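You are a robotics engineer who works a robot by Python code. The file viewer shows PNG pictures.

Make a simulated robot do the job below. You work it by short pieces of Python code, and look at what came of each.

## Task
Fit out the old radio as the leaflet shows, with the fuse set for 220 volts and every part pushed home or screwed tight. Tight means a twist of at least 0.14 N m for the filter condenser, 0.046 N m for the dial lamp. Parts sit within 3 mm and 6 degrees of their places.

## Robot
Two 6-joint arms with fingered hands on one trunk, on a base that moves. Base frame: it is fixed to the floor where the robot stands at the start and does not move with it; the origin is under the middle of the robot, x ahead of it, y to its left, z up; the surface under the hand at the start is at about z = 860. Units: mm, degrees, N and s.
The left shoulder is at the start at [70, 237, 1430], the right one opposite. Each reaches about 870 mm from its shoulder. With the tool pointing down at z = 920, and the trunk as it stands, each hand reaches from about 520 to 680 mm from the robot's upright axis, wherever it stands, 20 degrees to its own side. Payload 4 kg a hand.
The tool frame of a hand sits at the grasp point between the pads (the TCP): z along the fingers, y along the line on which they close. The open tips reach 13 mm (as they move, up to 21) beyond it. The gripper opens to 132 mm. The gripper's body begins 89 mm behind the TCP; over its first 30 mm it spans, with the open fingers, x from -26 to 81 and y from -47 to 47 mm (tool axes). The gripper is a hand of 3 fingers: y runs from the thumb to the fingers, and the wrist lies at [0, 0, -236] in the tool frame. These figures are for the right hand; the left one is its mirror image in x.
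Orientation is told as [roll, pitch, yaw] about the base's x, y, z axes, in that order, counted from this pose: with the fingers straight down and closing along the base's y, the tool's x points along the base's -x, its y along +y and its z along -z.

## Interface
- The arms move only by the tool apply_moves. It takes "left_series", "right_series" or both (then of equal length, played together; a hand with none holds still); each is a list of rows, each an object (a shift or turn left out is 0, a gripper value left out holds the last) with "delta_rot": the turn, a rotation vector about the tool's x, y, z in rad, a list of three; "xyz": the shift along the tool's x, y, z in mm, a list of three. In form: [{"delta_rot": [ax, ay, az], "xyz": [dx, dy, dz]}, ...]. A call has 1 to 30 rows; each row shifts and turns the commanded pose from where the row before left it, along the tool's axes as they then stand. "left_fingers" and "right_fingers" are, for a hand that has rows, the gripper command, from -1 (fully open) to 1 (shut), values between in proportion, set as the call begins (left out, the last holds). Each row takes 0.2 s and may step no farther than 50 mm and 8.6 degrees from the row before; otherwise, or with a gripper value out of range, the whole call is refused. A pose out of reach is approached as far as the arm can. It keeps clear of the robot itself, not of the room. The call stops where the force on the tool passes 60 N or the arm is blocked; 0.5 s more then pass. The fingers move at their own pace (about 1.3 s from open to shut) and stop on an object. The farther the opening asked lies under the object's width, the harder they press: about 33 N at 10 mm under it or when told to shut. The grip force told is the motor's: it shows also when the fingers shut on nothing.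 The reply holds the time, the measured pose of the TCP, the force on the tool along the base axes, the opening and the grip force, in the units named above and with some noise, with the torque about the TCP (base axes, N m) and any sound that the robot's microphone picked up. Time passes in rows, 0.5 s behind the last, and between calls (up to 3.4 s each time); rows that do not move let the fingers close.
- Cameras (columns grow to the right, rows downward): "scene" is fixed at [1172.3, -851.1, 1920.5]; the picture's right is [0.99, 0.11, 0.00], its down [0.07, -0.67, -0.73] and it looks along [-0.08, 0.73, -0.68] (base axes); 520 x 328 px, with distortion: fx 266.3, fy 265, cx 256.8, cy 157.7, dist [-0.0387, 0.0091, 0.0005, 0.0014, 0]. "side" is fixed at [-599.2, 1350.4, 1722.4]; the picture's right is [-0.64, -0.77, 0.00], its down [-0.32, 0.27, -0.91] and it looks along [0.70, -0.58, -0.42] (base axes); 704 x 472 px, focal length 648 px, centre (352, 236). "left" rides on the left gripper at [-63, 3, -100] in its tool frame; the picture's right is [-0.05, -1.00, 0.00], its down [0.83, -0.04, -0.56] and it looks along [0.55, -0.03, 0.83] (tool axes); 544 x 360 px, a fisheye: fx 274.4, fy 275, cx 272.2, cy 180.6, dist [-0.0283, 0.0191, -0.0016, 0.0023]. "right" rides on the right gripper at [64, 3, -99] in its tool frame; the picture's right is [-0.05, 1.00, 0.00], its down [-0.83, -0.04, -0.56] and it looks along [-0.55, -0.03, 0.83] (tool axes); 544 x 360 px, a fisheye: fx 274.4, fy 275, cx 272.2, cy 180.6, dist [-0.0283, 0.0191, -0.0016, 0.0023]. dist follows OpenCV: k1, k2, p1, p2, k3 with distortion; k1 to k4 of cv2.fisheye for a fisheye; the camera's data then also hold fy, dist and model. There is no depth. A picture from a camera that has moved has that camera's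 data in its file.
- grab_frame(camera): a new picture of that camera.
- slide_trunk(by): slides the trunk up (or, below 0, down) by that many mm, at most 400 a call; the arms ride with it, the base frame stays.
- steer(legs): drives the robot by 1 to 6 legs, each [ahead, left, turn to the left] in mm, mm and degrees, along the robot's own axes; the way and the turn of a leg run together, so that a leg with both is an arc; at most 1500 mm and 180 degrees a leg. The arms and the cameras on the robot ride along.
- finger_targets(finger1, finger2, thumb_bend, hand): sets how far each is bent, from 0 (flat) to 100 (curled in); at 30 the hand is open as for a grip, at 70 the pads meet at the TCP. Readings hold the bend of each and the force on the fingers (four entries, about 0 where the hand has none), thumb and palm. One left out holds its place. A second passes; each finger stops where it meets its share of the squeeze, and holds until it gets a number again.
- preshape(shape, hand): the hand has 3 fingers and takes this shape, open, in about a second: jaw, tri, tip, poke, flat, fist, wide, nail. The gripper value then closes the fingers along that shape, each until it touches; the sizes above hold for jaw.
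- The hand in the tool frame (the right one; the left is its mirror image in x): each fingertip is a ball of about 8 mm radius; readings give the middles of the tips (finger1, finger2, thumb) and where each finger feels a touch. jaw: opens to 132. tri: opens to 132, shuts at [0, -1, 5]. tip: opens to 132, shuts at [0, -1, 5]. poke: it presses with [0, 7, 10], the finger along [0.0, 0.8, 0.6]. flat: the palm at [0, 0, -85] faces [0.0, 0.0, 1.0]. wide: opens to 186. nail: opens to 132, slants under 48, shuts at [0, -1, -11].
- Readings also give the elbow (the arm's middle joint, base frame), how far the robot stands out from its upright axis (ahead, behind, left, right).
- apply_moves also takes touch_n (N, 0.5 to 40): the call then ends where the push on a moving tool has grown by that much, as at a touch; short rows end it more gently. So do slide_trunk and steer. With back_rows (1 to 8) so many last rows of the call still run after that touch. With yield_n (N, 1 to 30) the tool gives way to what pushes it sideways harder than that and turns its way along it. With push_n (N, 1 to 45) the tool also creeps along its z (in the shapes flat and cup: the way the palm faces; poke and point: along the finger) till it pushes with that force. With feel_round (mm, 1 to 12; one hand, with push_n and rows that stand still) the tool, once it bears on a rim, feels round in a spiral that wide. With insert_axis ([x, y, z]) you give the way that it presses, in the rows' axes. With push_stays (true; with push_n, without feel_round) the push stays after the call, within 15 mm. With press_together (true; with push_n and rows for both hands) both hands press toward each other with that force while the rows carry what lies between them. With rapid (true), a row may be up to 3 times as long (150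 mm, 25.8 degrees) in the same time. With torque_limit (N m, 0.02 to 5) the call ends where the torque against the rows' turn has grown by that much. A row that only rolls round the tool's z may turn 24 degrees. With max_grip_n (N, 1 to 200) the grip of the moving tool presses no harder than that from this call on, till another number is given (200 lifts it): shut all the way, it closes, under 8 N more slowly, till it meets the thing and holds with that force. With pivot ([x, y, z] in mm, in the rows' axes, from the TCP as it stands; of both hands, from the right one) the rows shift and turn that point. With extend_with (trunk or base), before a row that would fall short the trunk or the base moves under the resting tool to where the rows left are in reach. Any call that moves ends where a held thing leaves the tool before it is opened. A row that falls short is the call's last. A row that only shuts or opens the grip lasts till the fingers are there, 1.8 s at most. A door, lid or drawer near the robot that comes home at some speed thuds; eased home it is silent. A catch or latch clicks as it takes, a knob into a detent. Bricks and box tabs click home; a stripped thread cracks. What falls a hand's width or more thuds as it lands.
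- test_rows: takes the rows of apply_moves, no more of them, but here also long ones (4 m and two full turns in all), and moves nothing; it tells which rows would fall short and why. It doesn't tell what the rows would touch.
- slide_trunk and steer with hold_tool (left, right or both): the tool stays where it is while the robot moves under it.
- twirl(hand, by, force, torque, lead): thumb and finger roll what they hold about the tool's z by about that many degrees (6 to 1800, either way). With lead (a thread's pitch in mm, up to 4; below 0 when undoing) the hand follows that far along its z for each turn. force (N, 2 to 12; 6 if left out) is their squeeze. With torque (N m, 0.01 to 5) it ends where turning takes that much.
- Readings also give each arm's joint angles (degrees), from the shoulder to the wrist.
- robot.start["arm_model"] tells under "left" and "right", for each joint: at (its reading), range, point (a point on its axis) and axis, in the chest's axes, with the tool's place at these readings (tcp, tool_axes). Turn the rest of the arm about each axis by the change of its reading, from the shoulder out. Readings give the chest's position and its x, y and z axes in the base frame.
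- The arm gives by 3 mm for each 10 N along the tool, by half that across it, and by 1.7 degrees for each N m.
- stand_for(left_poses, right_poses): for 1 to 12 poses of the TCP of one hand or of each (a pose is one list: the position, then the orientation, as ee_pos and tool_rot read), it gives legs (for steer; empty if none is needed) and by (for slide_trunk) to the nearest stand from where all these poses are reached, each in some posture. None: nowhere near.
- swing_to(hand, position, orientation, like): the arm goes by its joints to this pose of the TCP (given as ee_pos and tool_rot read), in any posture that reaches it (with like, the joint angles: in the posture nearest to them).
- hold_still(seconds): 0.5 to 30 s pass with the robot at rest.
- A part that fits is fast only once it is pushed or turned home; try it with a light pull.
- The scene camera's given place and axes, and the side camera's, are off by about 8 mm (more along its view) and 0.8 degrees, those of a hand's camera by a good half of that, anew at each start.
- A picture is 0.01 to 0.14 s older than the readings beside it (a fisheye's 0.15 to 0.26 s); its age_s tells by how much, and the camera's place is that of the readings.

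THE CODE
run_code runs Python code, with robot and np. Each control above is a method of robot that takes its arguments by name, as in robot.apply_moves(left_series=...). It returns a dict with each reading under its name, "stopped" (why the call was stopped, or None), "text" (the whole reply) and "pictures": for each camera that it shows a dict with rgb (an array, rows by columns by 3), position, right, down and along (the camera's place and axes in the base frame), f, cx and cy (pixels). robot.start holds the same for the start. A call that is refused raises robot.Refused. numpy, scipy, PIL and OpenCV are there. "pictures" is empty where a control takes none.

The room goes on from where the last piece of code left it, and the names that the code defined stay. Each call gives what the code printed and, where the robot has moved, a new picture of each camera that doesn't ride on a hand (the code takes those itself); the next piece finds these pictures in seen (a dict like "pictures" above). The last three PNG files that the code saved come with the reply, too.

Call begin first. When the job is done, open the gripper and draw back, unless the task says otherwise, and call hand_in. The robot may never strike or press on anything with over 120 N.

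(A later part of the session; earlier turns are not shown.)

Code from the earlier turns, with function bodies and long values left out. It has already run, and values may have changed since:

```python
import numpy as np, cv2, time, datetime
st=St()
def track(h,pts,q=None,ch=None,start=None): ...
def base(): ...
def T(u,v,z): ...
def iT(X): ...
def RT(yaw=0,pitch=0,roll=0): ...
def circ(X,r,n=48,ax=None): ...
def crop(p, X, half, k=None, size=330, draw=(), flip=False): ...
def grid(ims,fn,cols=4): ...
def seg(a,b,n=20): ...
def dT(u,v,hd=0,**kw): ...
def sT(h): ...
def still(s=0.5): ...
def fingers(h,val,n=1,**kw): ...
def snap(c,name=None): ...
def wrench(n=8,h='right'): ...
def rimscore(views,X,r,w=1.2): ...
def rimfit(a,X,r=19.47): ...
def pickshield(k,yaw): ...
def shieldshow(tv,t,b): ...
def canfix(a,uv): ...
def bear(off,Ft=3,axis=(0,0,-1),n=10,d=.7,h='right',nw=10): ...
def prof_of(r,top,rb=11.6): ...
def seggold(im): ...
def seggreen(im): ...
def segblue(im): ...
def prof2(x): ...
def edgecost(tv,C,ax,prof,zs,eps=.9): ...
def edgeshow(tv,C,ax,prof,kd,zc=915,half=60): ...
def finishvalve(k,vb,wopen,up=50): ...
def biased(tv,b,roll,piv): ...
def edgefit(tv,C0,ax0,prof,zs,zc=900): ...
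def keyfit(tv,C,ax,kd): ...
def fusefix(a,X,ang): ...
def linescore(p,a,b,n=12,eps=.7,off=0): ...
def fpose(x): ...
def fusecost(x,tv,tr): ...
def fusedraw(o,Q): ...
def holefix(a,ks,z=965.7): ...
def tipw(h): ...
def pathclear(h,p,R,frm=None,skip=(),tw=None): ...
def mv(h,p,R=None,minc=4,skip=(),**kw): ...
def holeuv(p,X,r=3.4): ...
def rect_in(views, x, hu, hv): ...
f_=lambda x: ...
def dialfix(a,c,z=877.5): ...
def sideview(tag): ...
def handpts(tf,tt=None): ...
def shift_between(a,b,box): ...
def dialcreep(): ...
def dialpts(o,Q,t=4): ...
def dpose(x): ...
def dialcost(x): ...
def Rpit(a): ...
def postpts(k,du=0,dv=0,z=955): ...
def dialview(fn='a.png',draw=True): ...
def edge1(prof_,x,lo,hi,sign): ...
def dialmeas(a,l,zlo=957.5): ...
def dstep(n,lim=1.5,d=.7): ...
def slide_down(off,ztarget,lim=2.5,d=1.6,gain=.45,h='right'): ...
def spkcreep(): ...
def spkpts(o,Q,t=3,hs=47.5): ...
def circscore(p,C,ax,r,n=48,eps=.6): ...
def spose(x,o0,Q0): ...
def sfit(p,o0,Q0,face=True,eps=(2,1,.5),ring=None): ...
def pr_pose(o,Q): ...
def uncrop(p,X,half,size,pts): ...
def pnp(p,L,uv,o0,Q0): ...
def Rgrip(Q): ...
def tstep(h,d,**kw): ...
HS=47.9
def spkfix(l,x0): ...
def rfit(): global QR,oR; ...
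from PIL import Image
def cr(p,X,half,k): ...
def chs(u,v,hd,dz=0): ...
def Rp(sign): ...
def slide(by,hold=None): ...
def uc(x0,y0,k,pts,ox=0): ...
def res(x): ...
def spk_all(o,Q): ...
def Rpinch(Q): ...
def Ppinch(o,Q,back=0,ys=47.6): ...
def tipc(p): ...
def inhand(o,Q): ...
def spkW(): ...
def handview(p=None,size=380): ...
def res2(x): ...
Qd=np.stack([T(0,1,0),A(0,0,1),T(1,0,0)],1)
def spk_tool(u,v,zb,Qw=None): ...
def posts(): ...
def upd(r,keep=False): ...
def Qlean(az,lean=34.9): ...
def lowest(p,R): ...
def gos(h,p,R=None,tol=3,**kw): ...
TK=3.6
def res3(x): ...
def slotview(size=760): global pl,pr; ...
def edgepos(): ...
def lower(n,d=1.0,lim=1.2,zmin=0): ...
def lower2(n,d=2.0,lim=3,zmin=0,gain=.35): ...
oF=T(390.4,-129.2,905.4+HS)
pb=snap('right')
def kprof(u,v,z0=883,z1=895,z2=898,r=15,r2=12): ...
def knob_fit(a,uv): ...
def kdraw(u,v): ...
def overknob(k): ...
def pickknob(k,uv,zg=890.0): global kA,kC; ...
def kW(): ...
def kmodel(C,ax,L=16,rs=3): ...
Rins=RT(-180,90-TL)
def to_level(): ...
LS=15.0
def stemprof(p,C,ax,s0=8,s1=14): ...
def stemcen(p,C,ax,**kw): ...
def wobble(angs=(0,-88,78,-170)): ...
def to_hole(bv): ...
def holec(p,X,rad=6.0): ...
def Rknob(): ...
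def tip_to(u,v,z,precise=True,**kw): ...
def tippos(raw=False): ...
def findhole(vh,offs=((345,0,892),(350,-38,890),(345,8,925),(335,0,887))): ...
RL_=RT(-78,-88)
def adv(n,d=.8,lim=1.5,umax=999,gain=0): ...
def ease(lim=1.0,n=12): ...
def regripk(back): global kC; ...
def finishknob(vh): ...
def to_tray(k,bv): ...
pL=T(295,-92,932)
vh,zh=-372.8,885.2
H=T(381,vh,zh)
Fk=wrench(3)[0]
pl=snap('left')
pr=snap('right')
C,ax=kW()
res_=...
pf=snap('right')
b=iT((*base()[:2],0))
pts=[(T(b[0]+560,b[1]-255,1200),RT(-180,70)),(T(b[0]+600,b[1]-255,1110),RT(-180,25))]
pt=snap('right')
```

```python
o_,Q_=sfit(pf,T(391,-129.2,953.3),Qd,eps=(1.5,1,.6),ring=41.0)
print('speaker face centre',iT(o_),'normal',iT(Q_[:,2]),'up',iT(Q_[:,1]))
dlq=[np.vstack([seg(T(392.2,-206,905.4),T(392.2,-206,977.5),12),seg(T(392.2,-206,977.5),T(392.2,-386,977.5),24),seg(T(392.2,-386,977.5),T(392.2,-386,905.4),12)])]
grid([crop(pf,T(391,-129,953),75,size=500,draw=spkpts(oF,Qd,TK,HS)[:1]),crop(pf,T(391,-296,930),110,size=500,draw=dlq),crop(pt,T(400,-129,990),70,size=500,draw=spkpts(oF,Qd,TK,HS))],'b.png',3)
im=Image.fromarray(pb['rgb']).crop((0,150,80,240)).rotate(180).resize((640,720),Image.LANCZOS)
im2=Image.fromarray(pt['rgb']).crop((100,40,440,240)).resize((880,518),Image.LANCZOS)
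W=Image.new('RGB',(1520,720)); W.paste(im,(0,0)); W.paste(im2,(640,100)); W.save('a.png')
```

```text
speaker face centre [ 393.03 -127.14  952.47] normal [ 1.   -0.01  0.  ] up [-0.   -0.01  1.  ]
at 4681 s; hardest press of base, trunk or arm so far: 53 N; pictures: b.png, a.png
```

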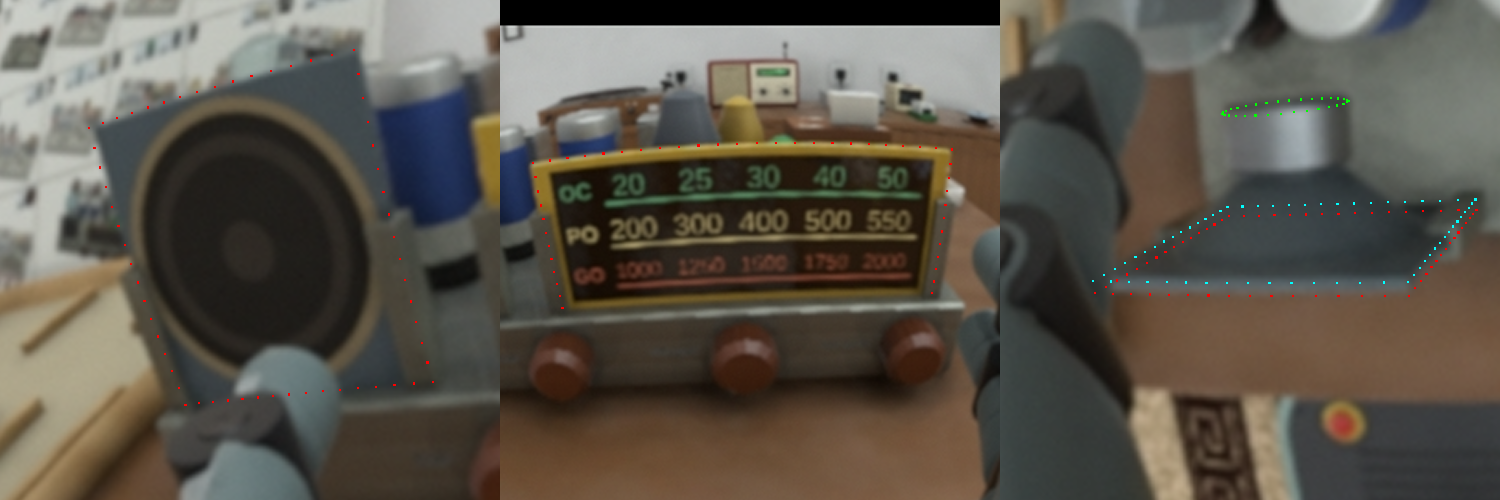

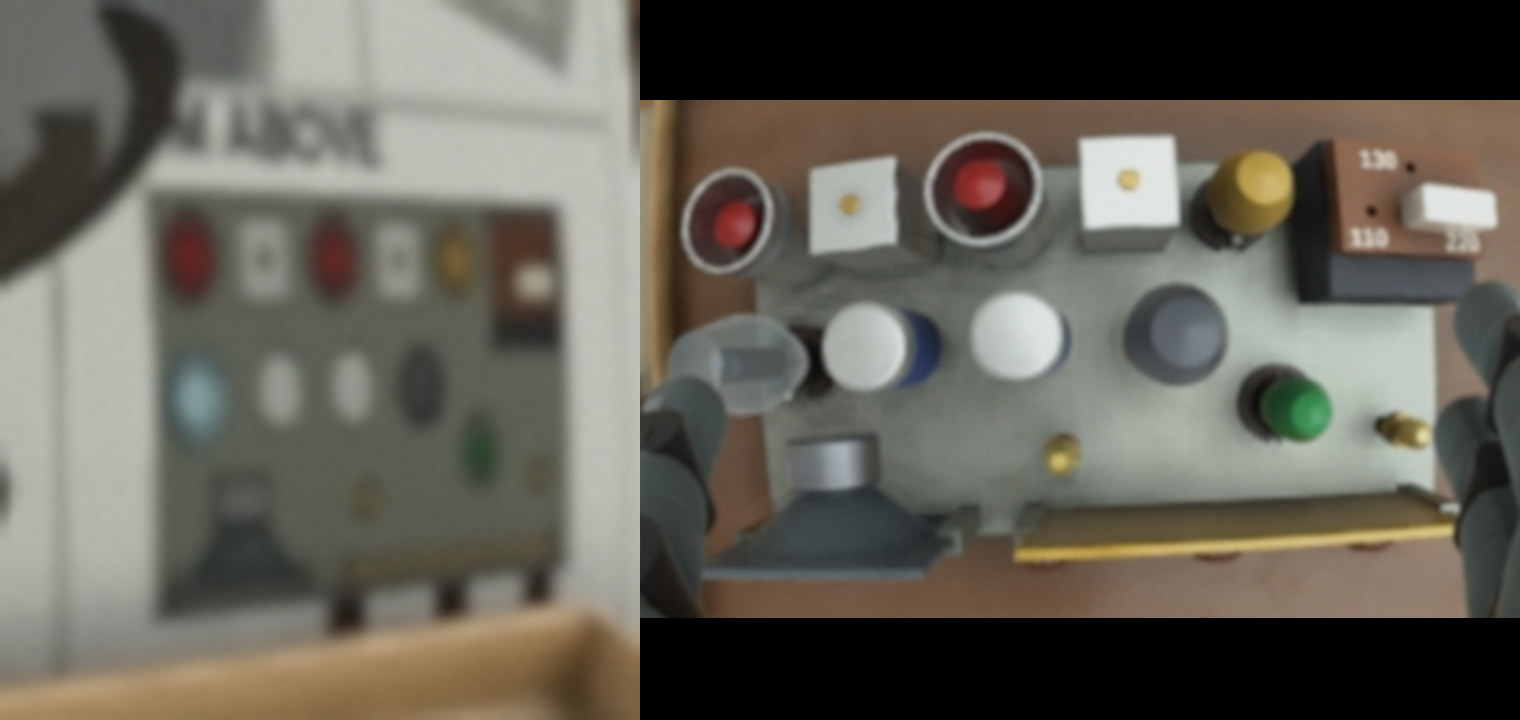

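```python
b=iT((*base()[:2],0))
gos('right',T(b[0]+560,b[1]-255,1200),RT(-180,65))
fingers('left',-1); fingers('right',-1)
dT(-330,60); still(2); sT('right'); sT('left')
pr=snap('right'); Image.fromarray(pr['rgb']).resize((1088,720),Image.LANCZOS).save('a1.png')
```

```text
base [-339.   -25.    14.2]
base uv [-334.98   57.75]
right t 4688.6 uvz [ 229.7 -195.1 1198. ] rpy [ -0.4  65.1 180. ] F [ 0.7 -0.4 -1. ] M [0.007, 0.029, -0.03] w 131.7 g 0.0 q [ -8  -1   0 128   0 -55  89]
left t 4688.6 uvz [ 235.5   88.9 1258.1] rpy [  1.3 -85.1 -87.3] F [-1.   0.1  0.6] M [0.029, -0.007, -0.02] w 132.3 g 0.1 q [ 26   6   0  79  91 -88  16]
at 4689 s; hardest press of base, trunk or arm so far: 53 N; pictures: scene, side, a1.png
```

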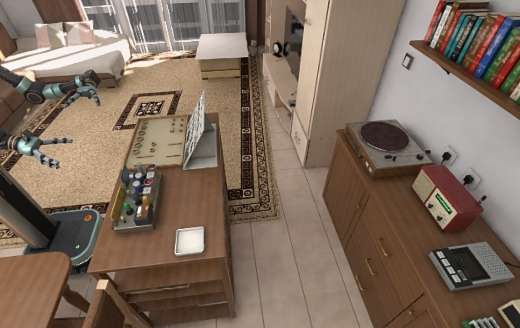

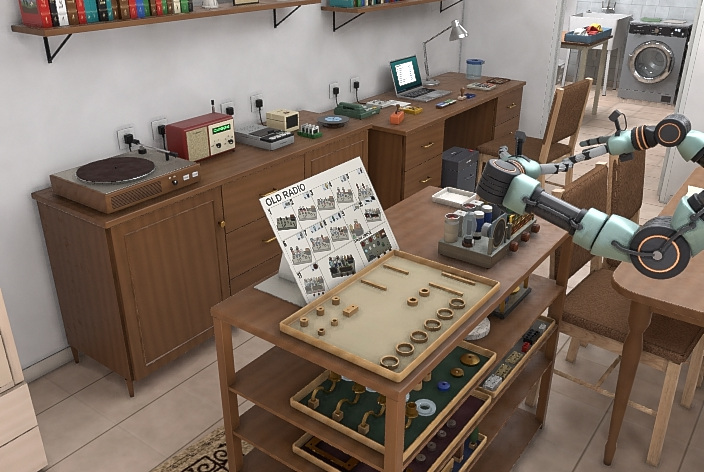

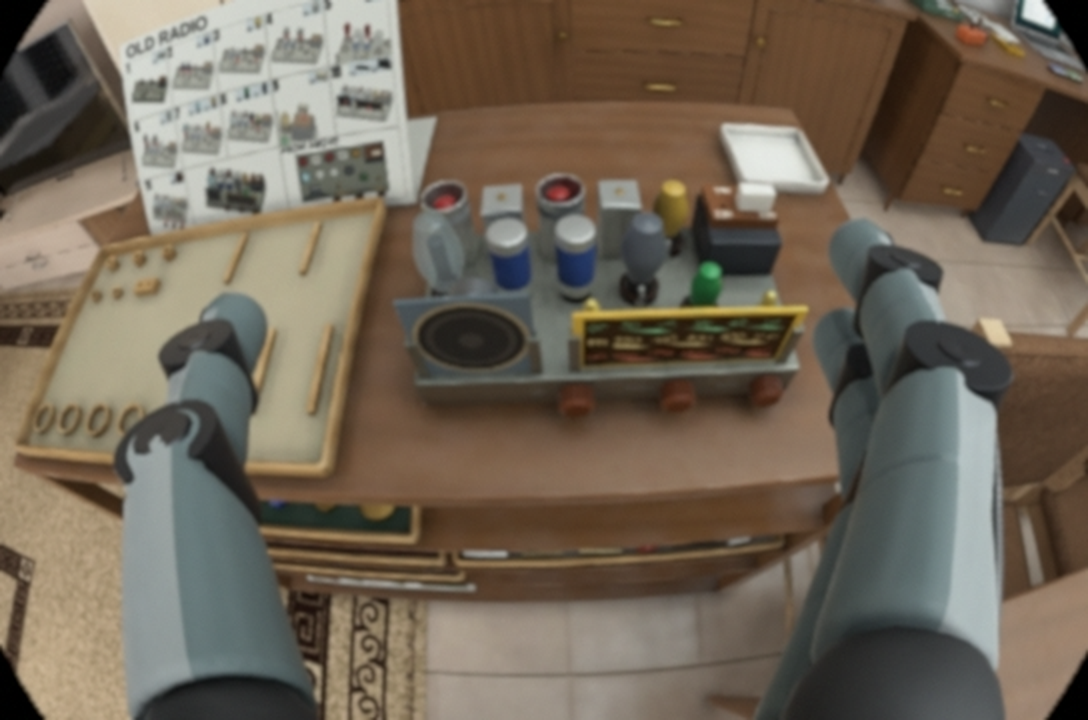

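Request:
hand_in()

```text
Handed in.
```

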